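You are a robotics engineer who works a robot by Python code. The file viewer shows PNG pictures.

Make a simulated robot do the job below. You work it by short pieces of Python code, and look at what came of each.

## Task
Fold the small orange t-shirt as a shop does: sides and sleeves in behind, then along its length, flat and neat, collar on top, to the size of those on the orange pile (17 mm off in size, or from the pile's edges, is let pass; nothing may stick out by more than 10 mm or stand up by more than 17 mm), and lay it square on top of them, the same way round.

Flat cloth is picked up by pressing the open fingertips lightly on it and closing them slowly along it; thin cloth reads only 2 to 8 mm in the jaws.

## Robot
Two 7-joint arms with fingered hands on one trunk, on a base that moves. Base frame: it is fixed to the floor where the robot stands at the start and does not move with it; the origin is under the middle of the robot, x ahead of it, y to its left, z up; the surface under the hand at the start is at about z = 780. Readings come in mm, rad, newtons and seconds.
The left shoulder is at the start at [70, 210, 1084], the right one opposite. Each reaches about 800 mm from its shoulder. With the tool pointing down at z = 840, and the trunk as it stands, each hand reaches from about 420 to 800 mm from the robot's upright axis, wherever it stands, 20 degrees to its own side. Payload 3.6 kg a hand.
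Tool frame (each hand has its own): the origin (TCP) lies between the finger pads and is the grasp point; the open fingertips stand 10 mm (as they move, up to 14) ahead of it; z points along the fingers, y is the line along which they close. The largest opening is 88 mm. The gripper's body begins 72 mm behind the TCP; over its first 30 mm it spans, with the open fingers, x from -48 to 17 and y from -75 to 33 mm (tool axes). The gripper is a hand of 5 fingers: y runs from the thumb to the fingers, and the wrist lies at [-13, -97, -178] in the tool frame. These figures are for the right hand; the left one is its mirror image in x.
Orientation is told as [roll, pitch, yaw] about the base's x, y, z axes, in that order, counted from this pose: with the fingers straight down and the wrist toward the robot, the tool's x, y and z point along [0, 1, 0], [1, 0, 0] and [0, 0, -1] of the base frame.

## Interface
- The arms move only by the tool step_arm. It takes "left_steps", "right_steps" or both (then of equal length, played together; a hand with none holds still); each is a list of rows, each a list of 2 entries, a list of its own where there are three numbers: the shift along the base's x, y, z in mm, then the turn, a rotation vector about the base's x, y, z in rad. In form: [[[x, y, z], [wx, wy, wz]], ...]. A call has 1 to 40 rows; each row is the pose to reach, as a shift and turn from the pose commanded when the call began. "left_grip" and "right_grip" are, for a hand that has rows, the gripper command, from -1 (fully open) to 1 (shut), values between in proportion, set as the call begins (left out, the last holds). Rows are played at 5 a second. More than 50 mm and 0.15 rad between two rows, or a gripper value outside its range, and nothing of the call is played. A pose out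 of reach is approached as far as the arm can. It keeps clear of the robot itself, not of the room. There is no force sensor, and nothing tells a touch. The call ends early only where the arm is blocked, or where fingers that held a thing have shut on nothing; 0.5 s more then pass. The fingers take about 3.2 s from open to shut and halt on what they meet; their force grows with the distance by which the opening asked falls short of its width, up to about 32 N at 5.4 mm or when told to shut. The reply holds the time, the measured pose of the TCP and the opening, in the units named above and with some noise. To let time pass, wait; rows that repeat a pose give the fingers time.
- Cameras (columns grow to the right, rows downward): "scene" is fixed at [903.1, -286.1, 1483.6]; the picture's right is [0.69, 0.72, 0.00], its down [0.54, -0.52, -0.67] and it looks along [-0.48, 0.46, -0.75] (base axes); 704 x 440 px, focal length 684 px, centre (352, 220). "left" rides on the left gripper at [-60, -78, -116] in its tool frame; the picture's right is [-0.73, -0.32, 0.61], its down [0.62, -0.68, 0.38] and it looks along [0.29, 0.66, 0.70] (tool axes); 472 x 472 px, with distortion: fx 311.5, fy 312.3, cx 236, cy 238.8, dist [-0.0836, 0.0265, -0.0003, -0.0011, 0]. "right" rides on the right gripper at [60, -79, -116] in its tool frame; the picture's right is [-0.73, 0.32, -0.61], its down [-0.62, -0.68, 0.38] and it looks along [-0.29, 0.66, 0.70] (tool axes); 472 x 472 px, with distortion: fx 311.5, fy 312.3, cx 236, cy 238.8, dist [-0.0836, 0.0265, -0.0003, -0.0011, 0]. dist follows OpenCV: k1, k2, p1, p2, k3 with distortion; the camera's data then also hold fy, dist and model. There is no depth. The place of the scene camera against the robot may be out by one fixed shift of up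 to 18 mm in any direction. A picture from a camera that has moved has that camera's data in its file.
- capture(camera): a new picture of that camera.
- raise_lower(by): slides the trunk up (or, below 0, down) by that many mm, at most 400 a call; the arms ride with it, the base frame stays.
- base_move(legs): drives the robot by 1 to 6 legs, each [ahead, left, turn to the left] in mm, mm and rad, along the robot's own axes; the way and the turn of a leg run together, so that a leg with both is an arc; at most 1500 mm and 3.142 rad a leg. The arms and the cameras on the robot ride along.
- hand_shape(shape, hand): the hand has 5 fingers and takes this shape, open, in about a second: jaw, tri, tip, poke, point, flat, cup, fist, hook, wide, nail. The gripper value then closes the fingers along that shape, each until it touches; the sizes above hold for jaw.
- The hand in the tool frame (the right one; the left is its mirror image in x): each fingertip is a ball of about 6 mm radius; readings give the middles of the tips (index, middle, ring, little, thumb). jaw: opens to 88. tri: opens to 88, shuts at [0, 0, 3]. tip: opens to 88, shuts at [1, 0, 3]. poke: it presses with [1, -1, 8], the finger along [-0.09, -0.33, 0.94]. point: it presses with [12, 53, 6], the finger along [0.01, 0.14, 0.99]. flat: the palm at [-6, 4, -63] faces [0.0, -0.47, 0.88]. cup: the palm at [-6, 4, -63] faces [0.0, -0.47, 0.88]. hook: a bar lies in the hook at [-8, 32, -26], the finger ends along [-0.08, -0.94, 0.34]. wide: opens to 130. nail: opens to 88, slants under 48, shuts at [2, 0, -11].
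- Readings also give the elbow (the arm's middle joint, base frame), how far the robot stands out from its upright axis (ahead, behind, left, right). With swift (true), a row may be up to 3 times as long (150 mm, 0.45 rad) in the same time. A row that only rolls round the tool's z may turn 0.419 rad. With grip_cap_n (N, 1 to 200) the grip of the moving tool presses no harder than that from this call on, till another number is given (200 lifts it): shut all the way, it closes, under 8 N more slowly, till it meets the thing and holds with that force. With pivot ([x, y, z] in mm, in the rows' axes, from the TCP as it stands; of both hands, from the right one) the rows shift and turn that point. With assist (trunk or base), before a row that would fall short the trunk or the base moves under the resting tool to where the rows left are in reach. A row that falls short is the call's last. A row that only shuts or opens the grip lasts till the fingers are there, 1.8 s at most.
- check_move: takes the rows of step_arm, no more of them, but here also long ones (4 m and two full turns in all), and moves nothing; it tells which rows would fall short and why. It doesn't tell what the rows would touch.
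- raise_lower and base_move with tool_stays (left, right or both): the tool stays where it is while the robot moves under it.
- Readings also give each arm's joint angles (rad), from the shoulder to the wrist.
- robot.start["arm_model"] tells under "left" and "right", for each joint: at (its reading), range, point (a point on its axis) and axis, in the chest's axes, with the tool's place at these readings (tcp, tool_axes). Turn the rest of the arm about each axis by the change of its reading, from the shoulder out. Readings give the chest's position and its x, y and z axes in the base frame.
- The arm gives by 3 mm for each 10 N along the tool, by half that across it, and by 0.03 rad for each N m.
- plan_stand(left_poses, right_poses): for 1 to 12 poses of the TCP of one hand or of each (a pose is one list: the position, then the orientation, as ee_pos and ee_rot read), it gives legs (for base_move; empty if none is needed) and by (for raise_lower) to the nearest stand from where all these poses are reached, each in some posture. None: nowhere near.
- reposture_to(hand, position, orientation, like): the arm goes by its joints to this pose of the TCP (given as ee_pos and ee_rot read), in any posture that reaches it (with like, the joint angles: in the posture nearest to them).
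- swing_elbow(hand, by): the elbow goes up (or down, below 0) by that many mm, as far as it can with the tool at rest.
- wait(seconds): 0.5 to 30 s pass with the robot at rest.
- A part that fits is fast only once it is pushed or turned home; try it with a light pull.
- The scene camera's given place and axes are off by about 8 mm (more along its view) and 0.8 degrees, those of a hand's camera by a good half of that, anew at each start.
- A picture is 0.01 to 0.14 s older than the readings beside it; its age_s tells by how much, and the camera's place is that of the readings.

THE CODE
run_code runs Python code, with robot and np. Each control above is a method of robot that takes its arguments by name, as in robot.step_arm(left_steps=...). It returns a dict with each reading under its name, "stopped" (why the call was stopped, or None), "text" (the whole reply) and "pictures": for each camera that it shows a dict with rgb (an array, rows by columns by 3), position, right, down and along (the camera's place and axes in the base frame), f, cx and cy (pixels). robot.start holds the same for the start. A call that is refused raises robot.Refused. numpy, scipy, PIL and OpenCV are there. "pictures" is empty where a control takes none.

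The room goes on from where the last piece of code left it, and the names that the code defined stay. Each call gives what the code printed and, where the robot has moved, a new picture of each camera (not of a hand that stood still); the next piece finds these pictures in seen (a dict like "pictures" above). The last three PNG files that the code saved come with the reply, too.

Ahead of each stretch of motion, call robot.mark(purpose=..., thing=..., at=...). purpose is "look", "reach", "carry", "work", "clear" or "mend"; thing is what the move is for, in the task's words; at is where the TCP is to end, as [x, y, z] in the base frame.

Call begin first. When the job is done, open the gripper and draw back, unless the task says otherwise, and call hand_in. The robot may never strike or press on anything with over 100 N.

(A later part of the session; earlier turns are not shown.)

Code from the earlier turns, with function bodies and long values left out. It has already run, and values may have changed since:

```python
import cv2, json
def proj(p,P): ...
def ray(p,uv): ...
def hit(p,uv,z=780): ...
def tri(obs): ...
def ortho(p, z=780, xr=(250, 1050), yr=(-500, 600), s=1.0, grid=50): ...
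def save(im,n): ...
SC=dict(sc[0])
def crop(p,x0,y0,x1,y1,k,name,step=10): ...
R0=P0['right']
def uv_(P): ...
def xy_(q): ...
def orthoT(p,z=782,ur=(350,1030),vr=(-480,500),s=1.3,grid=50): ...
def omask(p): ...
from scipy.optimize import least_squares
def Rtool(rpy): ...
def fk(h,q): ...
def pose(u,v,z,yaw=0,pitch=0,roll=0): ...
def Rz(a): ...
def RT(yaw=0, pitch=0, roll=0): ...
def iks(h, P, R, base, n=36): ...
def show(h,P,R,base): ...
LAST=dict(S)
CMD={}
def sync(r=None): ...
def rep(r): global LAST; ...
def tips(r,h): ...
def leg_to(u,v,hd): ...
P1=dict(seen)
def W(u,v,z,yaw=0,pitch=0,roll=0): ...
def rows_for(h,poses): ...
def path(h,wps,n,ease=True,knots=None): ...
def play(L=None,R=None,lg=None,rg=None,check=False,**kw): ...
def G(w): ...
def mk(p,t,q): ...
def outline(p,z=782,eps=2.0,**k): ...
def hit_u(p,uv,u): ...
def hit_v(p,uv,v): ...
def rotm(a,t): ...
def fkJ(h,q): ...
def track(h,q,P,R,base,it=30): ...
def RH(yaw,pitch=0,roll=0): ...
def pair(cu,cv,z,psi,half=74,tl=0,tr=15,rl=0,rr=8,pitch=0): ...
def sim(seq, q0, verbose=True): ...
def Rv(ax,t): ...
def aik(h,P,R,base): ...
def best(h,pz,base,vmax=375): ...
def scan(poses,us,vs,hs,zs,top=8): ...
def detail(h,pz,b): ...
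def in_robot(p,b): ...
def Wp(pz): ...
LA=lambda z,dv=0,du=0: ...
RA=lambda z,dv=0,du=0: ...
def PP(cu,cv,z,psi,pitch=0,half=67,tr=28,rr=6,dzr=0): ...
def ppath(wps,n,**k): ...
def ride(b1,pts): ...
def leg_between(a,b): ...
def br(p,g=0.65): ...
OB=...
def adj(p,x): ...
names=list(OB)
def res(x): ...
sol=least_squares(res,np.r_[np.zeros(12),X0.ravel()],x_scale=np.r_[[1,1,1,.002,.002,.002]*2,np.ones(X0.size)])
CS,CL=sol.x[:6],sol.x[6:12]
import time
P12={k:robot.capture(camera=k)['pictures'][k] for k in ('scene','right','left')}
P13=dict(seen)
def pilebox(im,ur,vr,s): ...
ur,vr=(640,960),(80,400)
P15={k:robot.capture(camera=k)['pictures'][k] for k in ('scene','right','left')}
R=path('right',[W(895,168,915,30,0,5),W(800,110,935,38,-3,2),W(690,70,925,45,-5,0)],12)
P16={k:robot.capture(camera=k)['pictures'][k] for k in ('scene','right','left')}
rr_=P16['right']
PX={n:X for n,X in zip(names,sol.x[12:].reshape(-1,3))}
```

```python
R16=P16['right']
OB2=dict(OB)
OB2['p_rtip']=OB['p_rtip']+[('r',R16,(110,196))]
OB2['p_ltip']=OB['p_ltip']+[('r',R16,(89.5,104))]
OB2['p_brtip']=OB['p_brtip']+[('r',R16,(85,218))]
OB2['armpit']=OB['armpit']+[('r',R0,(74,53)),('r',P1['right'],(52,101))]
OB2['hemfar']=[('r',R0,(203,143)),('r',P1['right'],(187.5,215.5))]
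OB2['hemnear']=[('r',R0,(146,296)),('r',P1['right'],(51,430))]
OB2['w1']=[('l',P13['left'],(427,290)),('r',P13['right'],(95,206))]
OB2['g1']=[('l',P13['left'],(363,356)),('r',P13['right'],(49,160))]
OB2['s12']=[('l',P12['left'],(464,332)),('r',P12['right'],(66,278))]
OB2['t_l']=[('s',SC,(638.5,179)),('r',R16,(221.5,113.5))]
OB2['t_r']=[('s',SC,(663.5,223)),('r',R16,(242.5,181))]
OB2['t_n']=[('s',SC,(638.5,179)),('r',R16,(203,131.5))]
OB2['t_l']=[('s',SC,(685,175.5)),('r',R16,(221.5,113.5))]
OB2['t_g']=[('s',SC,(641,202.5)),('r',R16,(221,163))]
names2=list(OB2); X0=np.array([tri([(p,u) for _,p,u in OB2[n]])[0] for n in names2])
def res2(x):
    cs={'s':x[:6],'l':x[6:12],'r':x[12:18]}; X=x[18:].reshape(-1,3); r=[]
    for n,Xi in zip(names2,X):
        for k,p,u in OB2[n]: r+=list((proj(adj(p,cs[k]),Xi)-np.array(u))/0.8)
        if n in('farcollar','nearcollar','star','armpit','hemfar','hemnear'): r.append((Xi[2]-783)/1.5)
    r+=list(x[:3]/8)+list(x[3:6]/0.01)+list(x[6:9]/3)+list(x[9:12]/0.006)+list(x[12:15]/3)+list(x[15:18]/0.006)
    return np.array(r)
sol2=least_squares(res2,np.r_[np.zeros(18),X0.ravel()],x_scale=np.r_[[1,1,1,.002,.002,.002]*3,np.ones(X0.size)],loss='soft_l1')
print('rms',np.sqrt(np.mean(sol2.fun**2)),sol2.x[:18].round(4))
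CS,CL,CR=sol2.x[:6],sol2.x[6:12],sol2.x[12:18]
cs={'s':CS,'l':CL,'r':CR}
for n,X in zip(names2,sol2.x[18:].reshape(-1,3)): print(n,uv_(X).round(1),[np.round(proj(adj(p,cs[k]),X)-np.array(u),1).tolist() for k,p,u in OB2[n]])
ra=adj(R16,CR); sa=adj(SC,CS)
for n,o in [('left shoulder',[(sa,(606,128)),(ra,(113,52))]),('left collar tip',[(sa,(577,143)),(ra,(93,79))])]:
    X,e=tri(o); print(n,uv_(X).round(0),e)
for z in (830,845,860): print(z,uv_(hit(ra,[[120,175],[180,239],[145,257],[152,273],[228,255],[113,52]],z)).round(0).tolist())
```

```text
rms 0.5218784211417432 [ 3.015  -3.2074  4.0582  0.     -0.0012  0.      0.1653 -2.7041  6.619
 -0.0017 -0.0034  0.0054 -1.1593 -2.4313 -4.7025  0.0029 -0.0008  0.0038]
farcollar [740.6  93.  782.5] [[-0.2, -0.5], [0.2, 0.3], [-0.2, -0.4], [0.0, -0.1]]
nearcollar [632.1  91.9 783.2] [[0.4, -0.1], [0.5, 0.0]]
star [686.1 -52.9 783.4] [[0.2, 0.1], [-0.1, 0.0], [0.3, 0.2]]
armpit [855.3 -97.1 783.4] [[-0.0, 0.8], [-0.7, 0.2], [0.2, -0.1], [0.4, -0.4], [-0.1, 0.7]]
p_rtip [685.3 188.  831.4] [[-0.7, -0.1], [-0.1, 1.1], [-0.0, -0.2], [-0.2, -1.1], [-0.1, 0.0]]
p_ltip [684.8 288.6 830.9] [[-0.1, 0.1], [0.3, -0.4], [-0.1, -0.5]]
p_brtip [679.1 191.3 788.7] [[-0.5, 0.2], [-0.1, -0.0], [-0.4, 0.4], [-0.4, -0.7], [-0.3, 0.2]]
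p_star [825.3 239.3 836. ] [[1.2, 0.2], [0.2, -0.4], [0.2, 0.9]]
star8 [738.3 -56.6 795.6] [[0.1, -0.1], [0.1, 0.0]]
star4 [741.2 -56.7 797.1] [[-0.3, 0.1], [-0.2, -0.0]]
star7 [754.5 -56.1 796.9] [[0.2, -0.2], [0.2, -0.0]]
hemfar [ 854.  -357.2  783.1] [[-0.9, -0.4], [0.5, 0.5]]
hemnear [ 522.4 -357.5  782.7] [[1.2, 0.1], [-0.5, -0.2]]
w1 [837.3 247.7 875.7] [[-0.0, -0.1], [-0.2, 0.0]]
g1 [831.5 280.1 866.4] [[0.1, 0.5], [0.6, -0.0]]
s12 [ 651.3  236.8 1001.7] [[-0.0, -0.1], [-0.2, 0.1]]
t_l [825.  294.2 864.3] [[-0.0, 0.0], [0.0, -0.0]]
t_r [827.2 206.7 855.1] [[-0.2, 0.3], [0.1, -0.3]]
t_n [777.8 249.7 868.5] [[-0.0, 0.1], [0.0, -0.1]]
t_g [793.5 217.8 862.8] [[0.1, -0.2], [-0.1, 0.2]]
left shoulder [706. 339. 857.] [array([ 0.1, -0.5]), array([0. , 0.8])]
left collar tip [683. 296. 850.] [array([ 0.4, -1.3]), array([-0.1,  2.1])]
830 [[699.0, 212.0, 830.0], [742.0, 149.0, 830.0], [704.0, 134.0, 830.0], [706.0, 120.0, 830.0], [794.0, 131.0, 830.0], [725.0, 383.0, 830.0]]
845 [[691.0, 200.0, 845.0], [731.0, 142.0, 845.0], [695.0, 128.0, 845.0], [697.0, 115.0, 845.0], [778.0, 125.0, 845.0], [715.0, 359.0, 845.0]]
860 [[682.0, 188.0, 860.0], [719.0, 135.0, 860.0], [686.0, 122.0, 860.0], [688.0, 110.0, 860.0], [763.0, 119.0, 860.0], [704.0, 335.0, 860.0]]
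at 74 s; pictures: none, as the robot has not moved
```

```python
def pilebox(im,ur,vr,s):
    pts=[(685,188),(696,239),(685,289),(708,334),(904,334),(907,240),(904,155),(708,155)]
    a=np.array([[(vr[1]-v)*s,(ur[1]-u)*s] for u,v in pts],np.int32); im=im.copy(); cv2.polylines(im,[a],True,(0,255,0),1); return im
save(pilebox(orthoT(br(adj(P15['right'],CR)),z=858,ur=ur,vr=vr,s=3,grid=20),ur,vr,3),'a.png')
def Redge(pitch,toe):  # pitched hand, toed in about the vertical
    return RH(toe,pitch,0)
for b in [(-100,-60,0,1084),(-150,-60,0,1084),(-50,-60,0,1084),(-100,-60,0,1200),(0,-60,0,1200)]:
    print('C',b)
    for nm,u,z,p,t in [('hang',400,1030,0,12),('laid',560,805,0,12),('edge',375,795,-55,22),('apex',570,1000,-25,22),('far',780,800,0,22)]:
        print(' ',nm); detail('left',((u,10,z),RH(-t,p)),b); detail('right',((u,-130,z),RH(t,p)),b)
```

```text
C (-100, -60, 0, 1084)
  hang
   left d=377 best 0.42@125 ok (np.int64(105), np.int64(145)) m110 0.24 q110 [ 2.2  0.6 -1.9  2.   1.4 -1.2  1.2] elbow v max 316 @110 309
   right d=377 best 0.42@125 ok (np.int64(105), np.int64(145)) m110 0.24 q110 [ 2.2  0.6 -1.9  2.   1.4 -1.2  1.2] 
  laid
   left d=521 best 0.62@105 ok (np.int64(30), np.int64(135)) m110 0.59 q110 [ 1.6  0.3 -2.   1.2  1.2 -0.7  1. ] elbow v max 240 @110 229
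   right d=521 best 0.62@105 ok (np.int64(30), np.int64(135)) m110 0.59 q110 [ 1.6  0.3 -2.   1.2  1.2 -0.7  1. ] 
  edge
   left d=353 best 0.43@0 ok (np.int64(-25), np.int64(100)) m110 0.03 q110 [ 1.3  0.7 -2.3  2.1 -0.9 -1.4  2.2] elbow v max 361 @110 329
   right d=353 best 0.43@0 ok (np.int64(-25), np.int64(100)) m110 0.03 q110 [ 1.3  0.7 -2.3  2.1 -0.9 -1.4  2.2] 
  apex
   left d=462 best 0.73@100 ok (np.int64(25), np.int64(135)) m110 0.59 q110 [ 1.9  0.6 -2.   1.6  0.9 -0.6  1.1] elbow v max 304 @110 294
   right d=462 best 0.73@100 ok (np.int64(25), np.int64(135)) m110 0.59 q110 [ 1.9  0.6 -2.   1.6  0.9 -0.6  1.1] 
  far
   left OUT
   right OUT
C (-150, -60, 0, 1084)
  hang
   left d=423 best 0.43@120 ok (np.int64(100), np.int64(140)) m110 0.29 q110 [ 2.1  0.6 -1.9  1.8  1.5 -1.1  1.1] elbow v max 299 @110 292
   right d=423 best 0.43@120 ok (np.int64(100), np.int64(140)) m110 0.29 q110 [ 2.1  0.6 -1.9  1.8  1.5 -1.1  1.1] 
  laid
   left d=569 best 0.61@100 ok (np.int64(-20), np.int64(140)) m110 0.59 q110 [ 1.5  0.2 -2.   0.8  1.4 -0.7  0.6] elbow v max 188 @110 181
   right d=569 best 0.61@100 ok (np.int64(-20), np.int64(140)) m110 0.59 q110 [ 1.5  0.2 -2.   0.8  1.4 -0.7  0.6] 
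  edge
   left d=387 best 0.58@15 ok (np.int64(-20), np.int64(115)) m110 0.17 q110 [ 1.3  0.7 -2.2  1.9 -0.9 -1.2  2.2] elbow v max 349 @110 323
   right d=387 best 0.58@15 ok (np.int64(-20), np.int64(115)) m110 0.17 q110 [ 1.3  0.7 -2.2  1.9 -0.9 -1.2  2.2] 
  apex
   left d=511 best 0.81@100 ok (np.int64(-15), np.int64(135)) m110 0.62 q110 [ 1.9  0.5 -1.9  1.3  1.1 -0.5  0.9] elbow v max 271 @110 262
   right d=511 best 0.81@100 ok (np.int64(-15), np.int64(135)) m110 0.62 q110 [ 1.9  0.5 -1.9  1.3  1.1 -0.5  0.9] 
  far
   left OUT
   right OUT
C (-50, -60, 0, 1084)
  hang
   left d=333 best 0.35@125 ok (np.int64(105), np.int64(145)) m110 0.18 q110 [ 2.2  0.7 -1.8  2.2  1.4 -1.2  1.3] elbow v max 327 @110 322
   right d=333 best 0.35@125 ok (np.int64(105), np.int64(145)) m110 0.18 q110 [ 2.2  0.7 -1.8  2.2  1.4 -1.2  1.3] 
  laid
   left d=473 best 0.56@110 ok (np.int64(55), np.int64(135)) m110 0.56 q110 [ 1.6  0.4 -2.   1.5  1.  -0.8  1.2] elbow v max 273 @110 259
   right d=473 best 0.56@110 ok (np.int64(55), np.int64(135)) m110 0.56 q110 [ 1.6  0.4 -2.   1.5  1.  -0.8  1.2] 
  edge
   left d=323 best 0.31@-10 ok (np.int64(-25), np.int64(90)) m110 -0.12 q110 [ 1.3  0.7 -2.4  2.2 -1.  -1.5  2.1] elbow v max 370 @110 328
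   right d=323 best 0.31@-10 ok (np.int64(-25), np.int64(90)) m110 -0.12 q110 [ 1.3  0.7 -2.4  2.2 -1.  -1.5  2.1] 
  apex
   left d=413 best 0.68@105 ok (np.int64(45), np.int64(135)) m110 0.57 q110 [ 2.   0.7 -2.   1.8  0.8 -0.7  1.3] elbow v max 329 @110 317
   right d=413 best 0.68@105 ok (np.int64(45), np.int64(135)) m110 0.57 q110 [ 2.   0.7 -2.   1.8  0.8 -0.7  1.3] 
  far
   left OUT
   right OUT
C (-100, -60, 0, 1200)
  hang
   left d=357 best 0.41@115 ok (np.int64(95), np.int64(140)) m110 0.34 q110 [ 1.9  0.6 -2.   2.1  1.1 -1.1  1.4] elbow v max 322 @110 309
   right d=356 best 0.41@115 ok (np.int64(95), np.int64(140)) m110 0.34 q110 [ 1.9  0.6 -2.   2.1  1.1 -1.1  1.4] 
  laid
   left d=556 best 0.68@90 ok (np.int64(-20), np.int64(135)) m110 0.56 q110 [ 1.4  0.2 -2.   1.   1.1 -0.6  1. ] elbow v max 206 @110 196
   right d=555 best 0.68@90 ok (np.int64(-20), np.int64(135)) m110 0.56 q110 [ 1.4  0.2 -2.   1.   1.1 -0.6  1. ] 
  edge
   left d=447 best 0.86@40 ok (np.int64(-25), np.int64(105)) m110 0.05 q110 [ 1.   0.6 -2.2  1.7 -1.1 -1.4  2.4] elbow v max 321 @110 292
   right d=447 best 0.86@40 ok (np.int64(-25), np.int64(105)) m110 0.05 q110 [ 1.   0.6 -2.2  1.7 -1.1 -1.4  2.4] 
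  apex
   left d=467 best 0.79@95 ok (np.int64(-15), np.int64(135)) m110 0.56 q110 [ 1.7  0.6 -2.   1.6  0.5 -0.5  1.5] elbow v max 301 @110 288
   right d=467 best 0.79@95 ok (np.int64(-15), np.int64(135)) m110 0.56 q110 [ 1.7  0.6 -2.   1.6  0.5 -0.5  1.5] 
  far
   left OUT
   right OUT
C (0, -60, 0, 1200)
  hang
   left d=263 best 0.08@105 ok None m110 0.08 q110 [ 2.   0.7 -2.   2.4  1.  -1.2  1.7] elbow v max 335 @110 321
   right d=263 best 0.08@105 ok None m110 0.08 q110 [ 2.   0.7 -2.   2.4  1.  -1.2  1.7] 
  laid
   left d=468 best 0.57@105 ok (np.int64(-15), np.int64(130)) m110 0.48 q110 [ 1.4  0.4 -2.1  1.5  0.6 -0.8  1.5] elbow v max 277 @110 257
   right d=468 best 0.57@105 ok (np.int64(-15), np.int64(130)) m110 0.48 q110 [ 1.4  0.4 -2.1  1.6  0.6 -0.8  1.5] 
  edge
   left d=406 best 0.66@10 ok (np.int64(-30), np.int64(80)) m110 -0.26 q110 [ 1.   0.5 -2.4  1.9 -1.1 -1.7  2.3] elbow v max 341 @110 285
   right d=406 best 0.66@10 ok (np.int64(-30), np.int64(80)) m110 -0.26 q110 [ 1.   0.5 -2.4  1.9 -1.1 -1.7  2.3] 
  apex
   left d=371 best 0.51@90 ok (np.int64(5), np.int64(130)) m110 0.48 q110 [ 1.8  0.7 -2.1  2.   0.3 -0.8  1.7] elbow v max 346 @110 328
   right d=371 best 0.51@90 ok (np.int64(5), np.int64(130)) m110 0.48 q110 [ 1.8  0.7 -2.1  2.   0.3 -0.8  1.7] 
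  far
   left OUT
   right OUT
at 74 s; pictures: a.png
```

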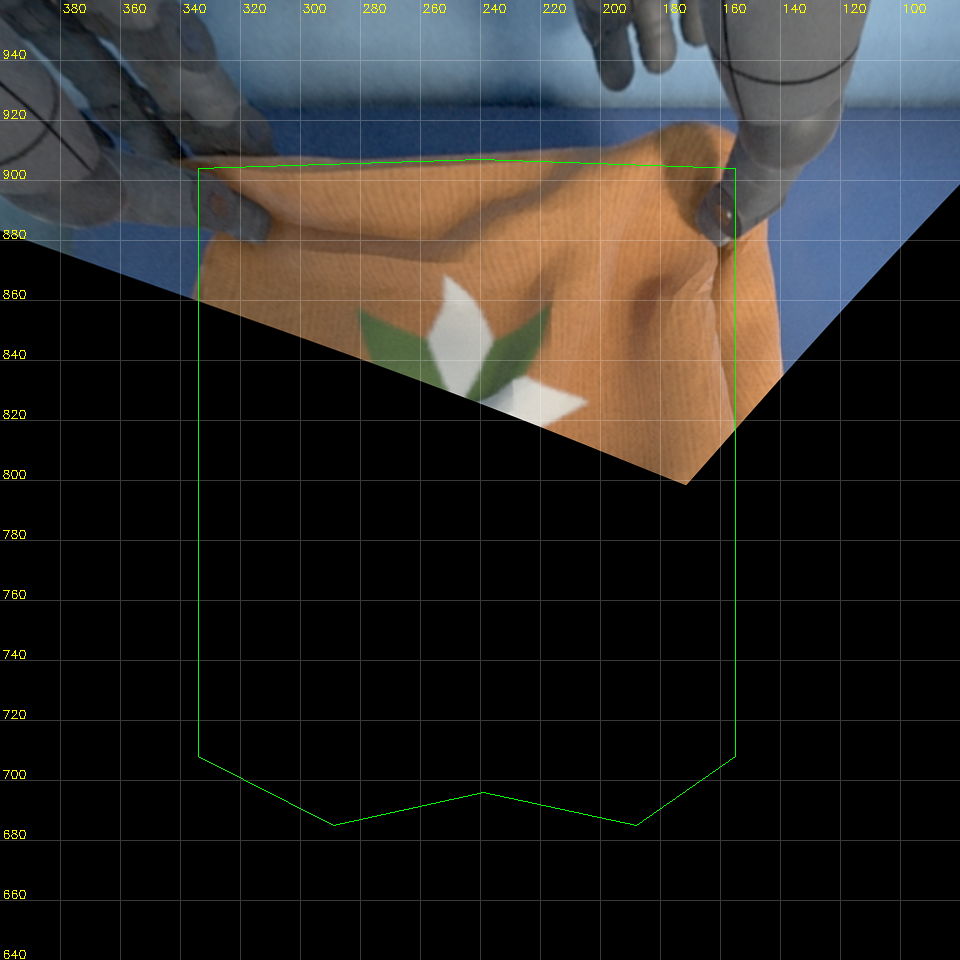

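```python
RG=lambda z,u=901:W(u,178,z,22,-1,5)
R=path('right',[W(800,125,930,33,-3,3),RG(895,897),RG(868),RG(851)],17)
play(None,R,check=True)
mk('mend','small orange t-shirt',[901,178,851])
r=play(None,R,None,G(48))
```

```text
every row is in reach
right fingertips at the last pose, as now bent (base frame): [[861.0, 385.0, 849.0], [870.0, 373.0, 848.0], [877.0, 362.0, 850.0], [887.0, 351.0, 859.0], [819.0, 350.0, 849.0]]
t 78.1 stopped None
left uvz [897.1 306.8 869.3] rpy [-0.   2.1 -0.2] open 0.0 elbow [ 517.  285. 1092.] q [1.632, 0.243, -1.885, 0.773, 1.845, -0.796, -0.03]
right uvz [900.2 176.7 856.9] rpy [ 5.2 -0.7 22.1] open 47.6 elbow [ 767. -160. 1131.] q [1.773, 0.225, -2.073, 1.307, 1.199, -0.92, 1.492]
base [ 321.6 -125.4] 29.58 chest z 1082.9 out [760.0, 270.0, 330.0, 330.0]
  err left [-0.9 -1.2  0.3] tips [[-4.9, -0.8, 2.1], [8.7, -0.9, 4.2], [22.9, -0.8, 1.0], [36.6, -0.2, -9.8], [1.6, -15.6, 1.9]]
  err right [-0.8 -1.3  5.9] tips [[4.9, 30.9, 2.3], [-9.5, 29.7, 3.7], [-23.1, 31.7, 0.9], [-36.1, 32.0, -10.6], [-0.4, -29.5, 2.4]]
at 78 s; pictures: scene, right
```

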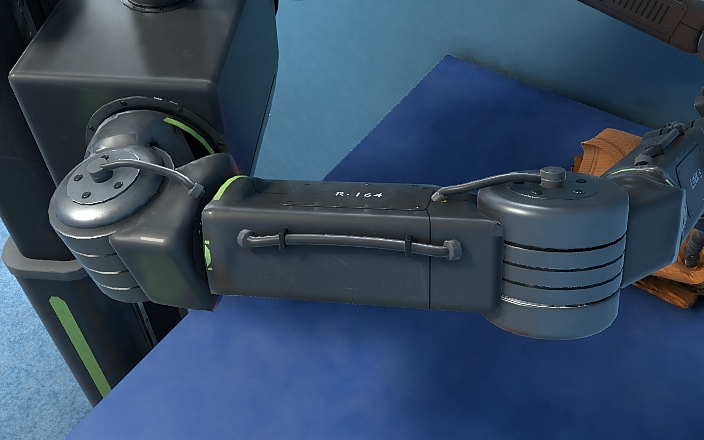

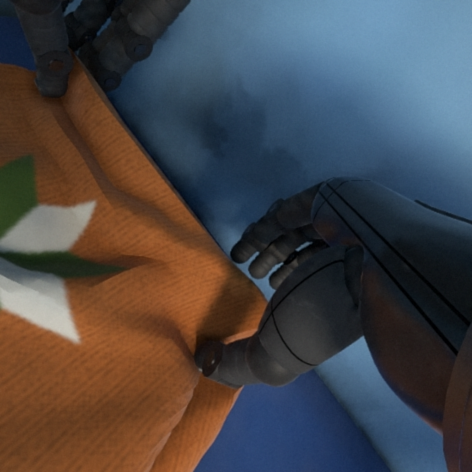

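```python
R=[RG(855.2)]*10
r=play(None,R,None,1)
```

```text
t 81.1 stopped None
left uvz [897.  307.3 869.3] rpy [-0.1  2.1 -0.2] open 0.0 elbow [ 517.  285. 1093.] q [1.632, 0.243, -1.885, 0.775, 1.845, -0.796, -0.028]
right uvz [898.9 177.5 857.2] rpy [ 5.2 -0.7 22.1] open 6.0 elbow [ 768. -159. 1131.] q [1.775, 0.223, -2.072, 1.312, 1.197, -0.923, 1.496]
base [ 321.6 -125.4] 29.58 chest z 1082.7 out [760.0, 270.0, 330.0, 330.0]
  err left [-1.  -0.7  0.3] tips [[-4.9, -0.8, 2.1], [8.7, -0.9, 4.2], [22.9, -0.8, 1.0], [36.6, -0.2, -9.8], [1.6, -15.6, 1.9]]
  err right [-2.1 -0.5  2. ] tips [[4.1, -2.2, 1.9], [-9.0, -1.9, 1.1], [-22.9, 0.2, 1.2], [-36.2, 0.2, -10.0], [0.2, -16.9, 0.5]]
at 81 s; pictures: scene, right
```

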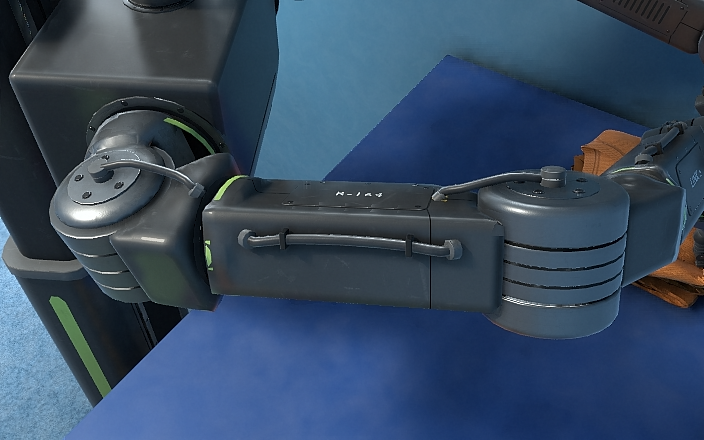

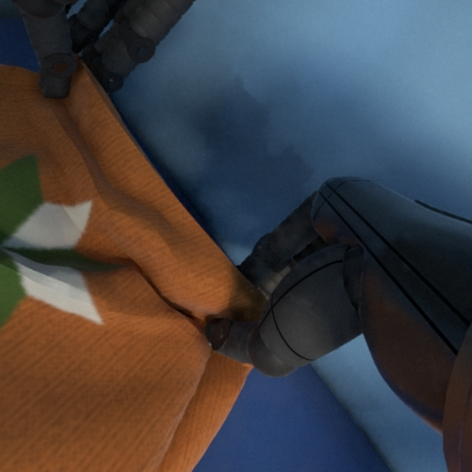

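```python
kw=dict(half=65,tr=22,rr=5)
L,R=ppath([(890,242,890,90,0),(835,242,950,90,0),(775,232,1025,93,-3),(755,190,1066,105,-5),(757,122,1070,120,-5)],22,**kw)
play(L,R,check=True)
mk('mend','small orange t-shirt',[725,178,1070])
r=play(L,R)
```

```text
every row is in reach
left fingertips at the last pose, as now bent (base frame): [[672.0, 323.0, 1068.0], [663.0, 334.0, 1066.0], [654.0, 344.0, 1069.0], [645.0, 354.0, 1080.0], [658.0, 319.0, 1067.0]]
right fingertips at the last pose, as now bent (base frame): [[752.0, 233.0, 1068.0], [765.0, 227.0, 1066.0], [777.0, 221.0, 1067.0], [790.0, 215.0, 1077.0], [750.0, 218.0, 1067.0]]
t 87.0 stopped None
left uvz [ 724.2  177.5 1069.5] rpy [ 0.2 -5.1 29.9] open 0.0 elbow [ 382.  297. 1290.] q [2.431, 0.497, -2.035, 1.979, 1.508, -1.161, 1.47]
right uvz [ 789.3   65.2 1070.4] rpy [ 4.9 -5.1 52.1] open 0.0 elbow [ 751. -334. 1225.] q [2.211, 0.744, -1.822, 1.984, 1.543, -1.021, 0.969]
base [ 321.6 -125.4] 29.58 chest z 1084.2 out [540.0, 270.0, 400.0, 460.0]
  err left [-0.3 -0.8 -0.5] tips [[-4.9, -0.8, 2.1], [8.7, -0.9, 4.2], [22.9, -0.8, 1.0], [36.6, -0.2, -9.8], [2.1, -15.4, 0.2]]
  err right [-0.2 -0.6  0.4] tips [[5.6, -0.1, 3.2], [-9.6, -0.9, 2.6], [-22.9, 0.2, 1.2], [-36.2, 0.2, -10.0], [2.8, -15.4, 3.0]]
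at 87 s; pictures: scene, right, left
```

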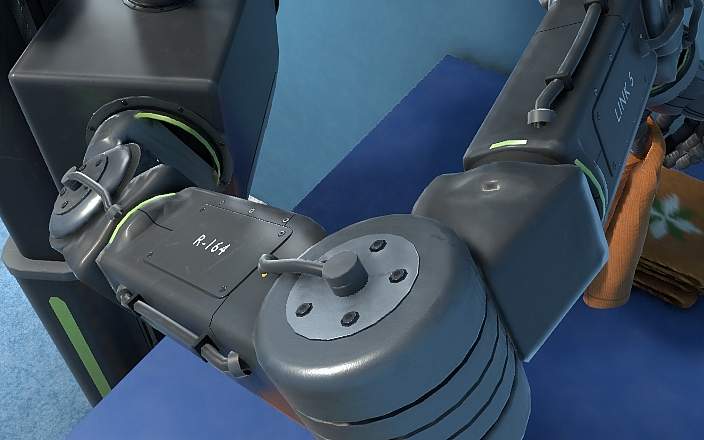

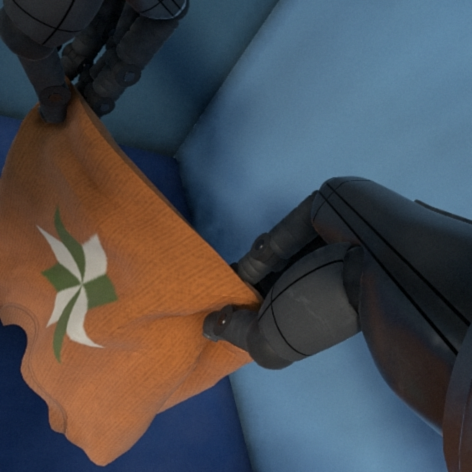

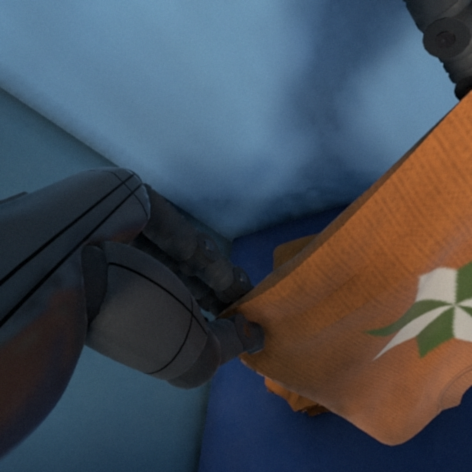

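```python
pts=[uv_(LAST['left_elbow']),uv_(LAST['left_ee_pos']),uv_(LAST['right_ee_pos'])]
ride((-130,-30,0),pts)
mk('mend','small orange t-shirt',[370,35,1070])
r=robot.base_move(legs=[leg_to(-130,-30,0)]); rep(r); sync()
time.sleep(2)
P17={k:robot.capture(camera=k)['pictures'][k] for k in ('scene','right','left')}
crop(br(P17['scene'],0.8),100,0,400,330,3,'a.png')
```

```text
0.0 [ 322. -125.] 30 [[382.0, 297.0], [724.0, 177.0], [789.0, 65.0]]
0.2 [ 228. -125.] 24 [[332.0, 289.0], [660.0, 135.0], [713.0, 16.0]]
0.4 [ 135. -115.] 18 [[282.0, 286.0], [592.0, 98.0], [632.0, -25.0]]
0.6 [ 44. -96.] 12 [[231.0, 288.0], [520.0, 70.0], [548.0, -57.0]]
0.8 [-45. -68.] 6 [[181.0, 295.0], [446.0, 48.0], [460.0, -81.0]]
1.0 [-130.  -30.] 0 [[131.0, 308.0], [370.0, 35.0], [371.0, -95.0]]
t 90.3 stopped None
left uvz [ 369.1   31.  1070. ] rpy [ 0.1 -5.2  0.5] open 0.0 elbow [ 131.  303. 1289.] q [2.431, 0.499, -2.035, 1.979, 1.508, -1.161, 1.47]
right uvz [ 370.4  -99.1 1070.6] rpy [ 4.9 -5.2 22.6] open 0.0 elbow [ 141. -428. 1225.] q [2.211, 0.744, -1.824, 1.984, 1.543, -1.021, 0.969]
base [-131.6  -33.5] 0.42 chest z 1084.1 out [540.0, 270.0, 400.0, 460.0]
at 92 s; pictures: scene, right, left, a.png
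```

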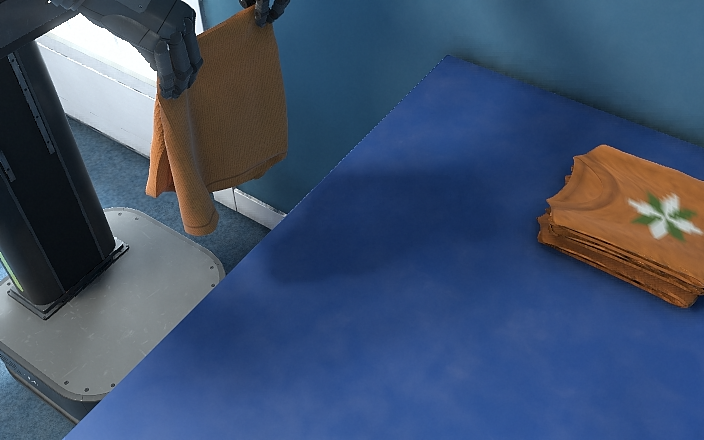

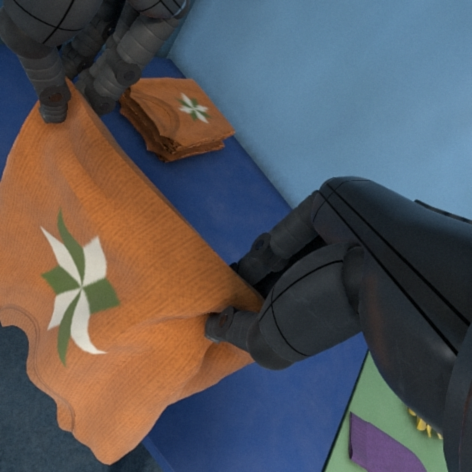

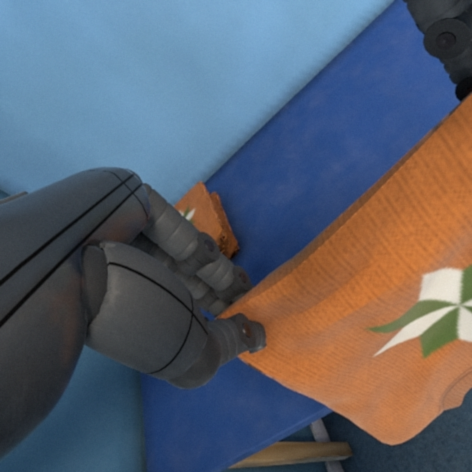

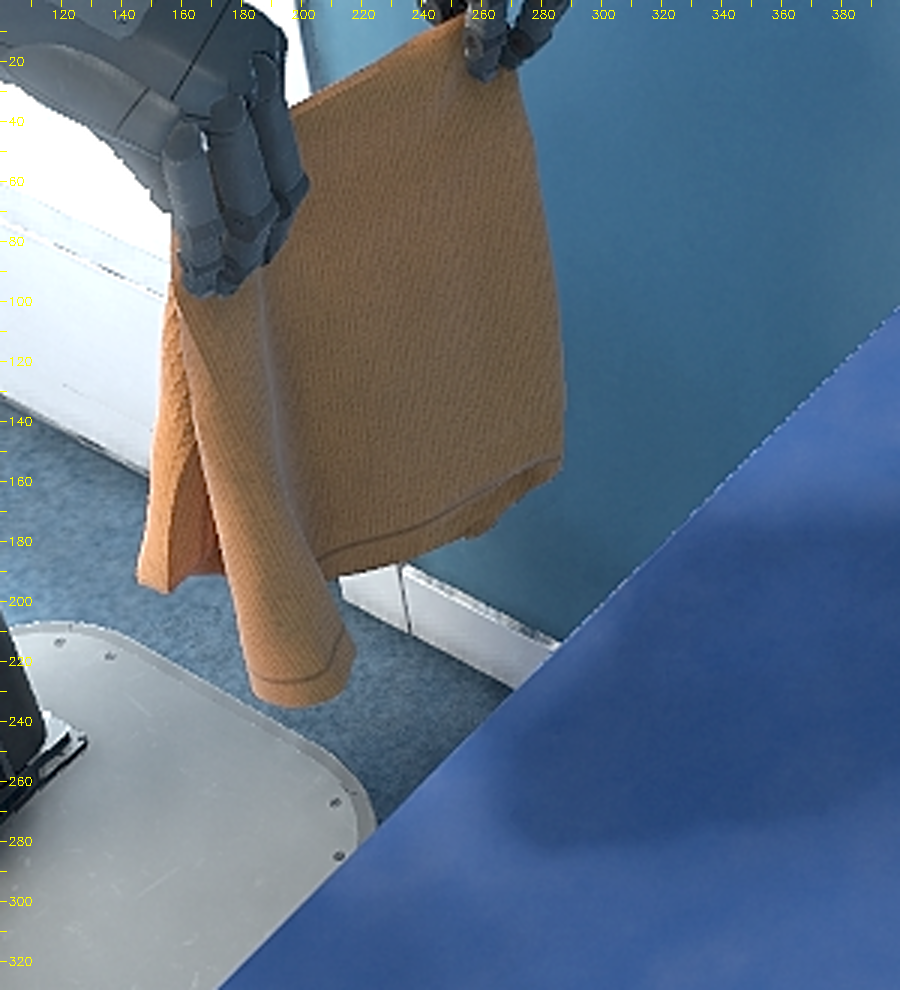

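```python
L,R=ppath([(345,-32,1035,90,-4),(340,-30,985,90,-2),(385,-30,948,90,0),(455,-30,888,90,0),(520,-30,836,90,0),(558,-30,812,90,0)],22,**kw)
play(L,R,check=True)
mk('mend','small orange t-shirt',[558,35,812])
r=play(L,R)
P18={k:robot.capture(camera=k)['pictures'][k] for k in ('scene','right','left')}
u2,v2=(300,640),(-200,140)
save(orthoT(br(adj(P18['scene'],CS),0.8),z=800,ur=u2,vr=v2,s=3,grid=20),'a.png')
```

```text
every row is in reach
left fingertips at the last pose, as now bent (base frame): [[538.0, 148.0, 810.0], [536.0, 162.0, 808.0], [533.0, 176.0, 811.0], [531.0, 189.0, 822.0], [524.0, 151.0, 811.0]]
right fingertips at the last pose, as now bent (base frame): [[563.0, 31.0, 809.0], [570.0, 19.0, 807.0], [578.0, 7.0, 809.0], [587.0, -4.0, 818.0], [553.0, 18.0, 810.0]]
t 98.5 stopped None
left uvz [559.9  34.8 811.3] rpy [-0.1  0.1  0. ] open 0.0 elbow [ 244.  216. 1096.] q [1.658, 0.199, -2.107, 1.061, 1.285, -0.777, 1.136]
right uvz [558.9 -94.9 811.4] rpy [ 5.   0.1 22.2] open 0.0 elbow [ 241. -309. 1073.] q [1.566, 0.314, -1.929, 1.016, 1.581, -0.628, 0.429]
base [-131.6  -33.4] 0.42 chest z 1084.2 out [730.0, 270.0, 320.0, 360.0]
  err left [ 1.9 -0.2 -0.7] tips [[-4.9, -0.8, 2.1], [8.7, -0.9, 4.2], [22.9, -0.8, 1.0], [36.6, -0.2, -9.8], [2.1, -14.6, 0.8]]
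  err right [ 0.9  0.1 -0.6] tips [[5.6, -0.1, 3.2], [-9.5, -0.5, 3.6], [-22.9, 0.2, 1.2], [-36.2, 0.2, -10.0], [-0.2, -15.0, 2.3]]
at 99 s; pictures: scene, right, left, a.png
```

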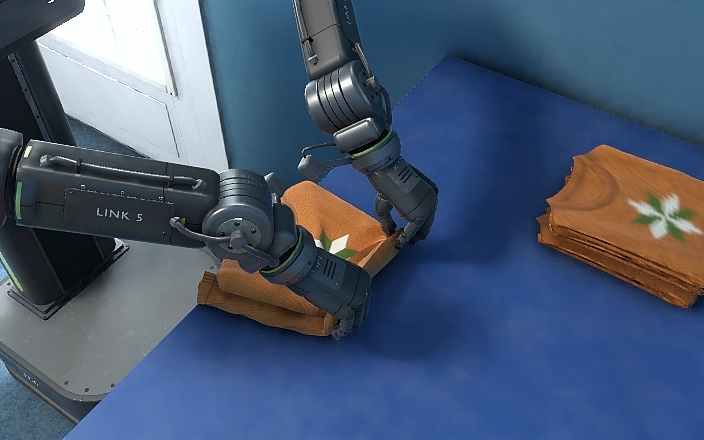

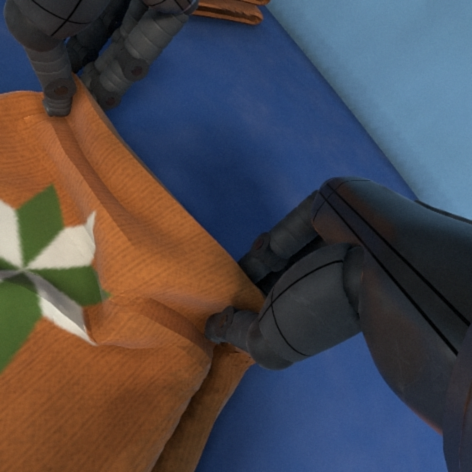

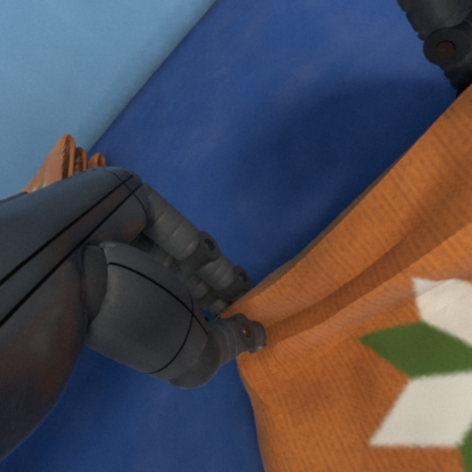

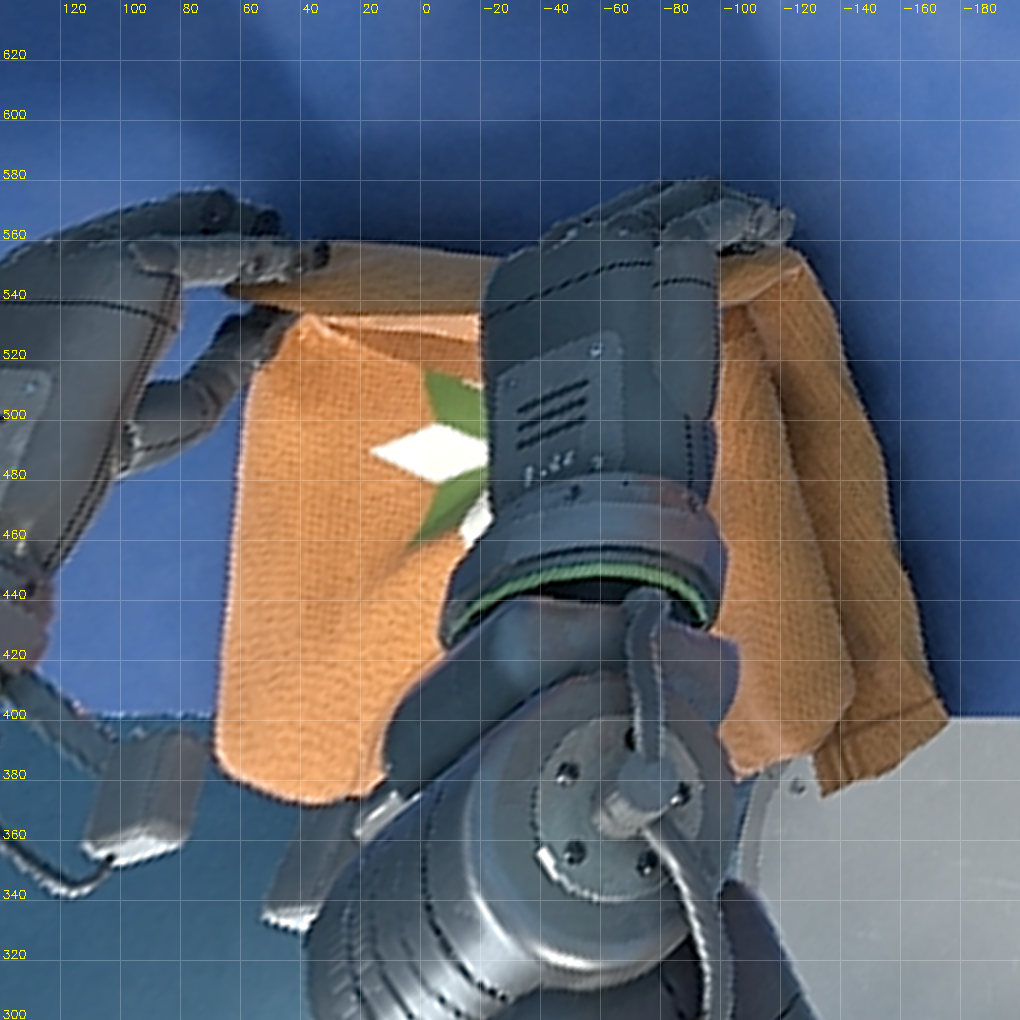

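```python
def both(wl,wr,n,**k):
    c=np.array([(CMD['left'][0]+CMD['right'][0])/2]+[(a[0]+b[0])/2 for a,b in zip(wl,wr)])
    d=np.linalg.norm(np.diff(c,axis=0),axis=1)+1; kn=np.r_[0,np.cumsum(d)]/d.sum()
    return path('left',wl,n,knots=kn,**k),path('right',wr,n,knots=kn,**k)
mk('mend','small orange t-shirt',[315,35,850])
us=[559,561,564,567,570,572,573,573]; zs=[812,812,813,814,816,819,824,834]
L=[W(u,35,z,0,0,0) for u,z in zip(us,zs)]; R=[W(u,-95,z,22,0,5) for u,z in zip(us,zs)]
sv=dict(CMD); CMD['left']=L[-1]; CMD['right']=R[-1]
L2,R2=both([W(555,37,872,-3,-5),W(430,40,885,-12,-28),W(315,40,850,-20,-45)],[W(555,-97,872,22,-5,4),W(430,-105,885,21,-28,2),W(315,-108,850,20,-45)],13)
CMD.update(sv)
play(L+L2,R+R2,check=True)
r=play(L+L2,R+R2,G(44),G(44))
P19={k:robot.capture(camera=k)['pictures'][k] for k in ('scene','right','left')}
save(orthoT(br(adj(P19['scene'],CS),0.8),z=800,ur=u2,vr=v2,s=3,grid=20),'a.png')
```

```text
every row is in reach
left fingertips at the last pose, as now bent (base frame): [[300.0, 102.0, 847.0], [304.0, 115.0, 846.0], [303.0, 129.0, 848.0], [298.0, 143.0, 857.0], [291.0, 110.0, 838.0]]
right fingertips at the last pose, as now bent (base frame): [[330.0, -33.0, 847.0], [338.0, -45.0, 846.0], [343.0, -58.0, 848.0], [344.0, -72.0, 857.0], [323.0, -43.0, 838.0]]
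t 103.5 stopped None
left uvz [316.3  40.  849.7] rpy [ -0.1 -44.9 -20.1] open 44.5 elbow [ 144.  394. 1008.] q [1.279, 0.855, -2.039, 2.398, -0.592, -1.304, 1.834]
right uvz [ 314.6 -107.9  849.6] rpy [  0.3 -44.8  19.8] open 43.2 elbow [ 127. -468.  990.] q [1.147, 0.915, -1.904, 2.412, -0.607, -1.253, 1.759]
base [-131.6  -33.4] 0.42 chest z 1084.0 out [480.0, 270.0, 500.0, 510.0]
  err left [ 1.3  0.  -0.3] tips [[-5.0, 27.8, 3.1], [9.0, 28.5, 2.9], [22.8, 28.3, -0.5], [36.0, 29.7, -9.7], [0.2, -28.9, 3.2]]
  err right [-0.4  0.1 -0.4] tips [[5.5, 28.4, 3.7], [-9.1, 28.4, 3.0], [-23.3, 29.4, 0.5], [-36.2, 29.5, -9.5], [-0.1, -28.7, 2.8]]
at 104 s; pictures: scene, right, left, a.png
```

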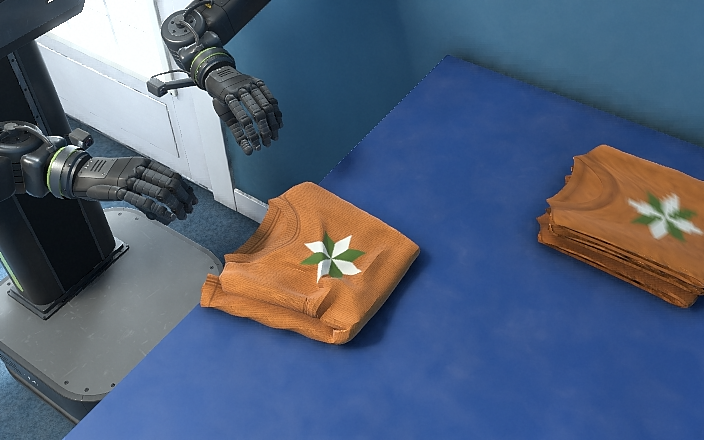

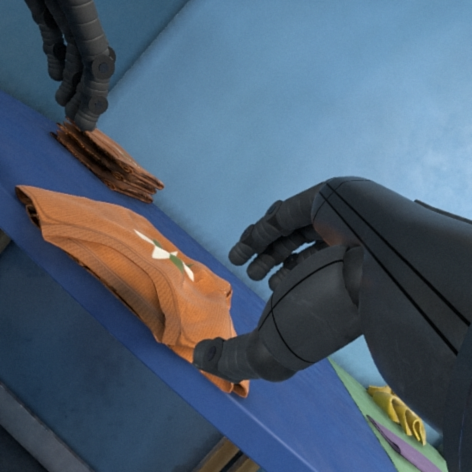

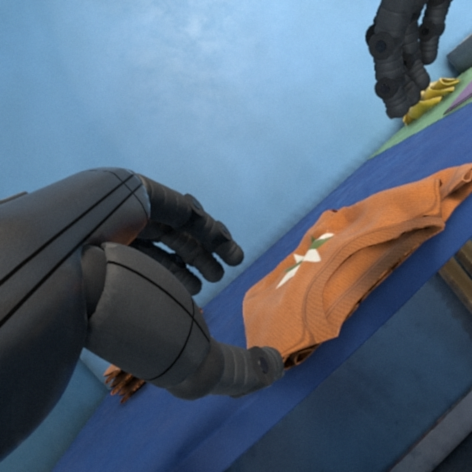

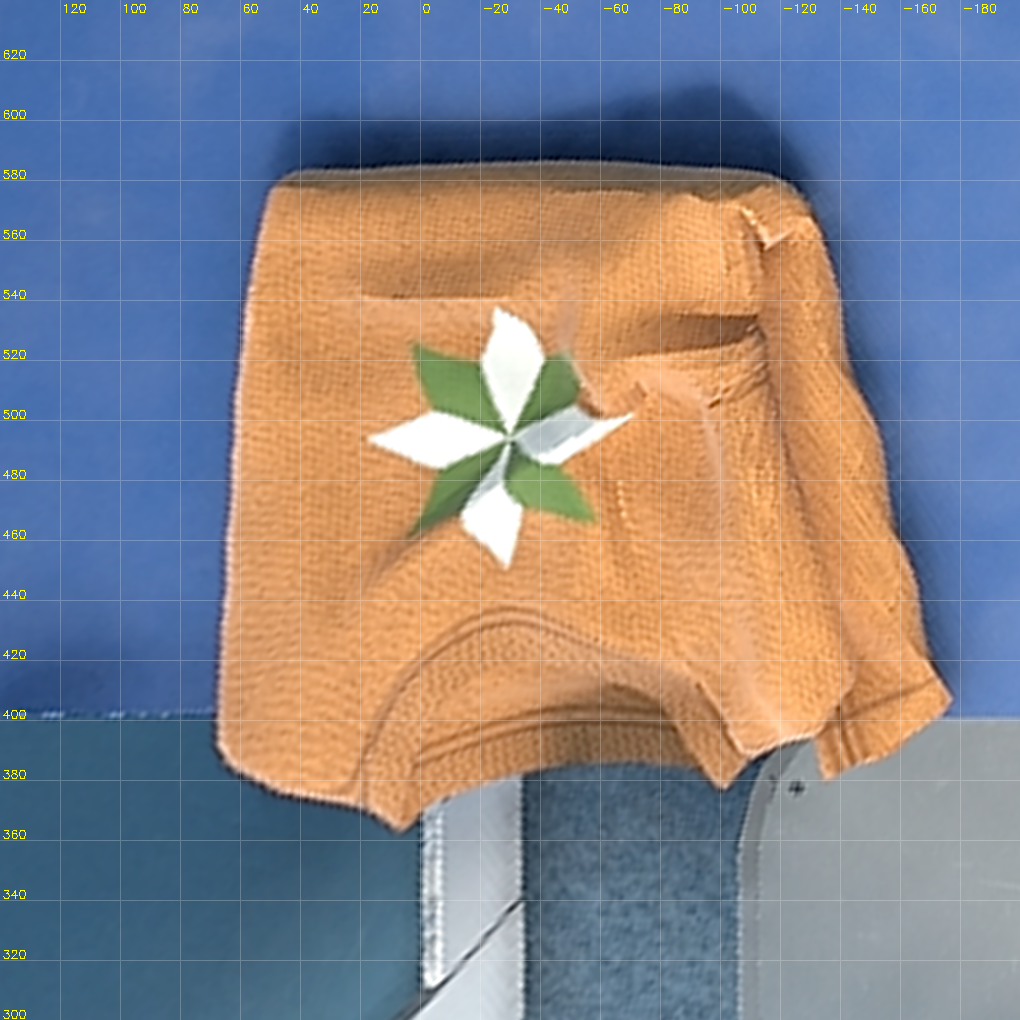

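```python
crop(br(P19['right'],0.8),0,160,270,420,4,'a.png')
crop(br(P19['left'],0.8),225,150,472,390,4,'b.png')
crop(br(P19['scene'],0.9),185,165,435,360,4,'c.png')
```

```text
at 104 s; pictures: a.png, b.png, c.png
```

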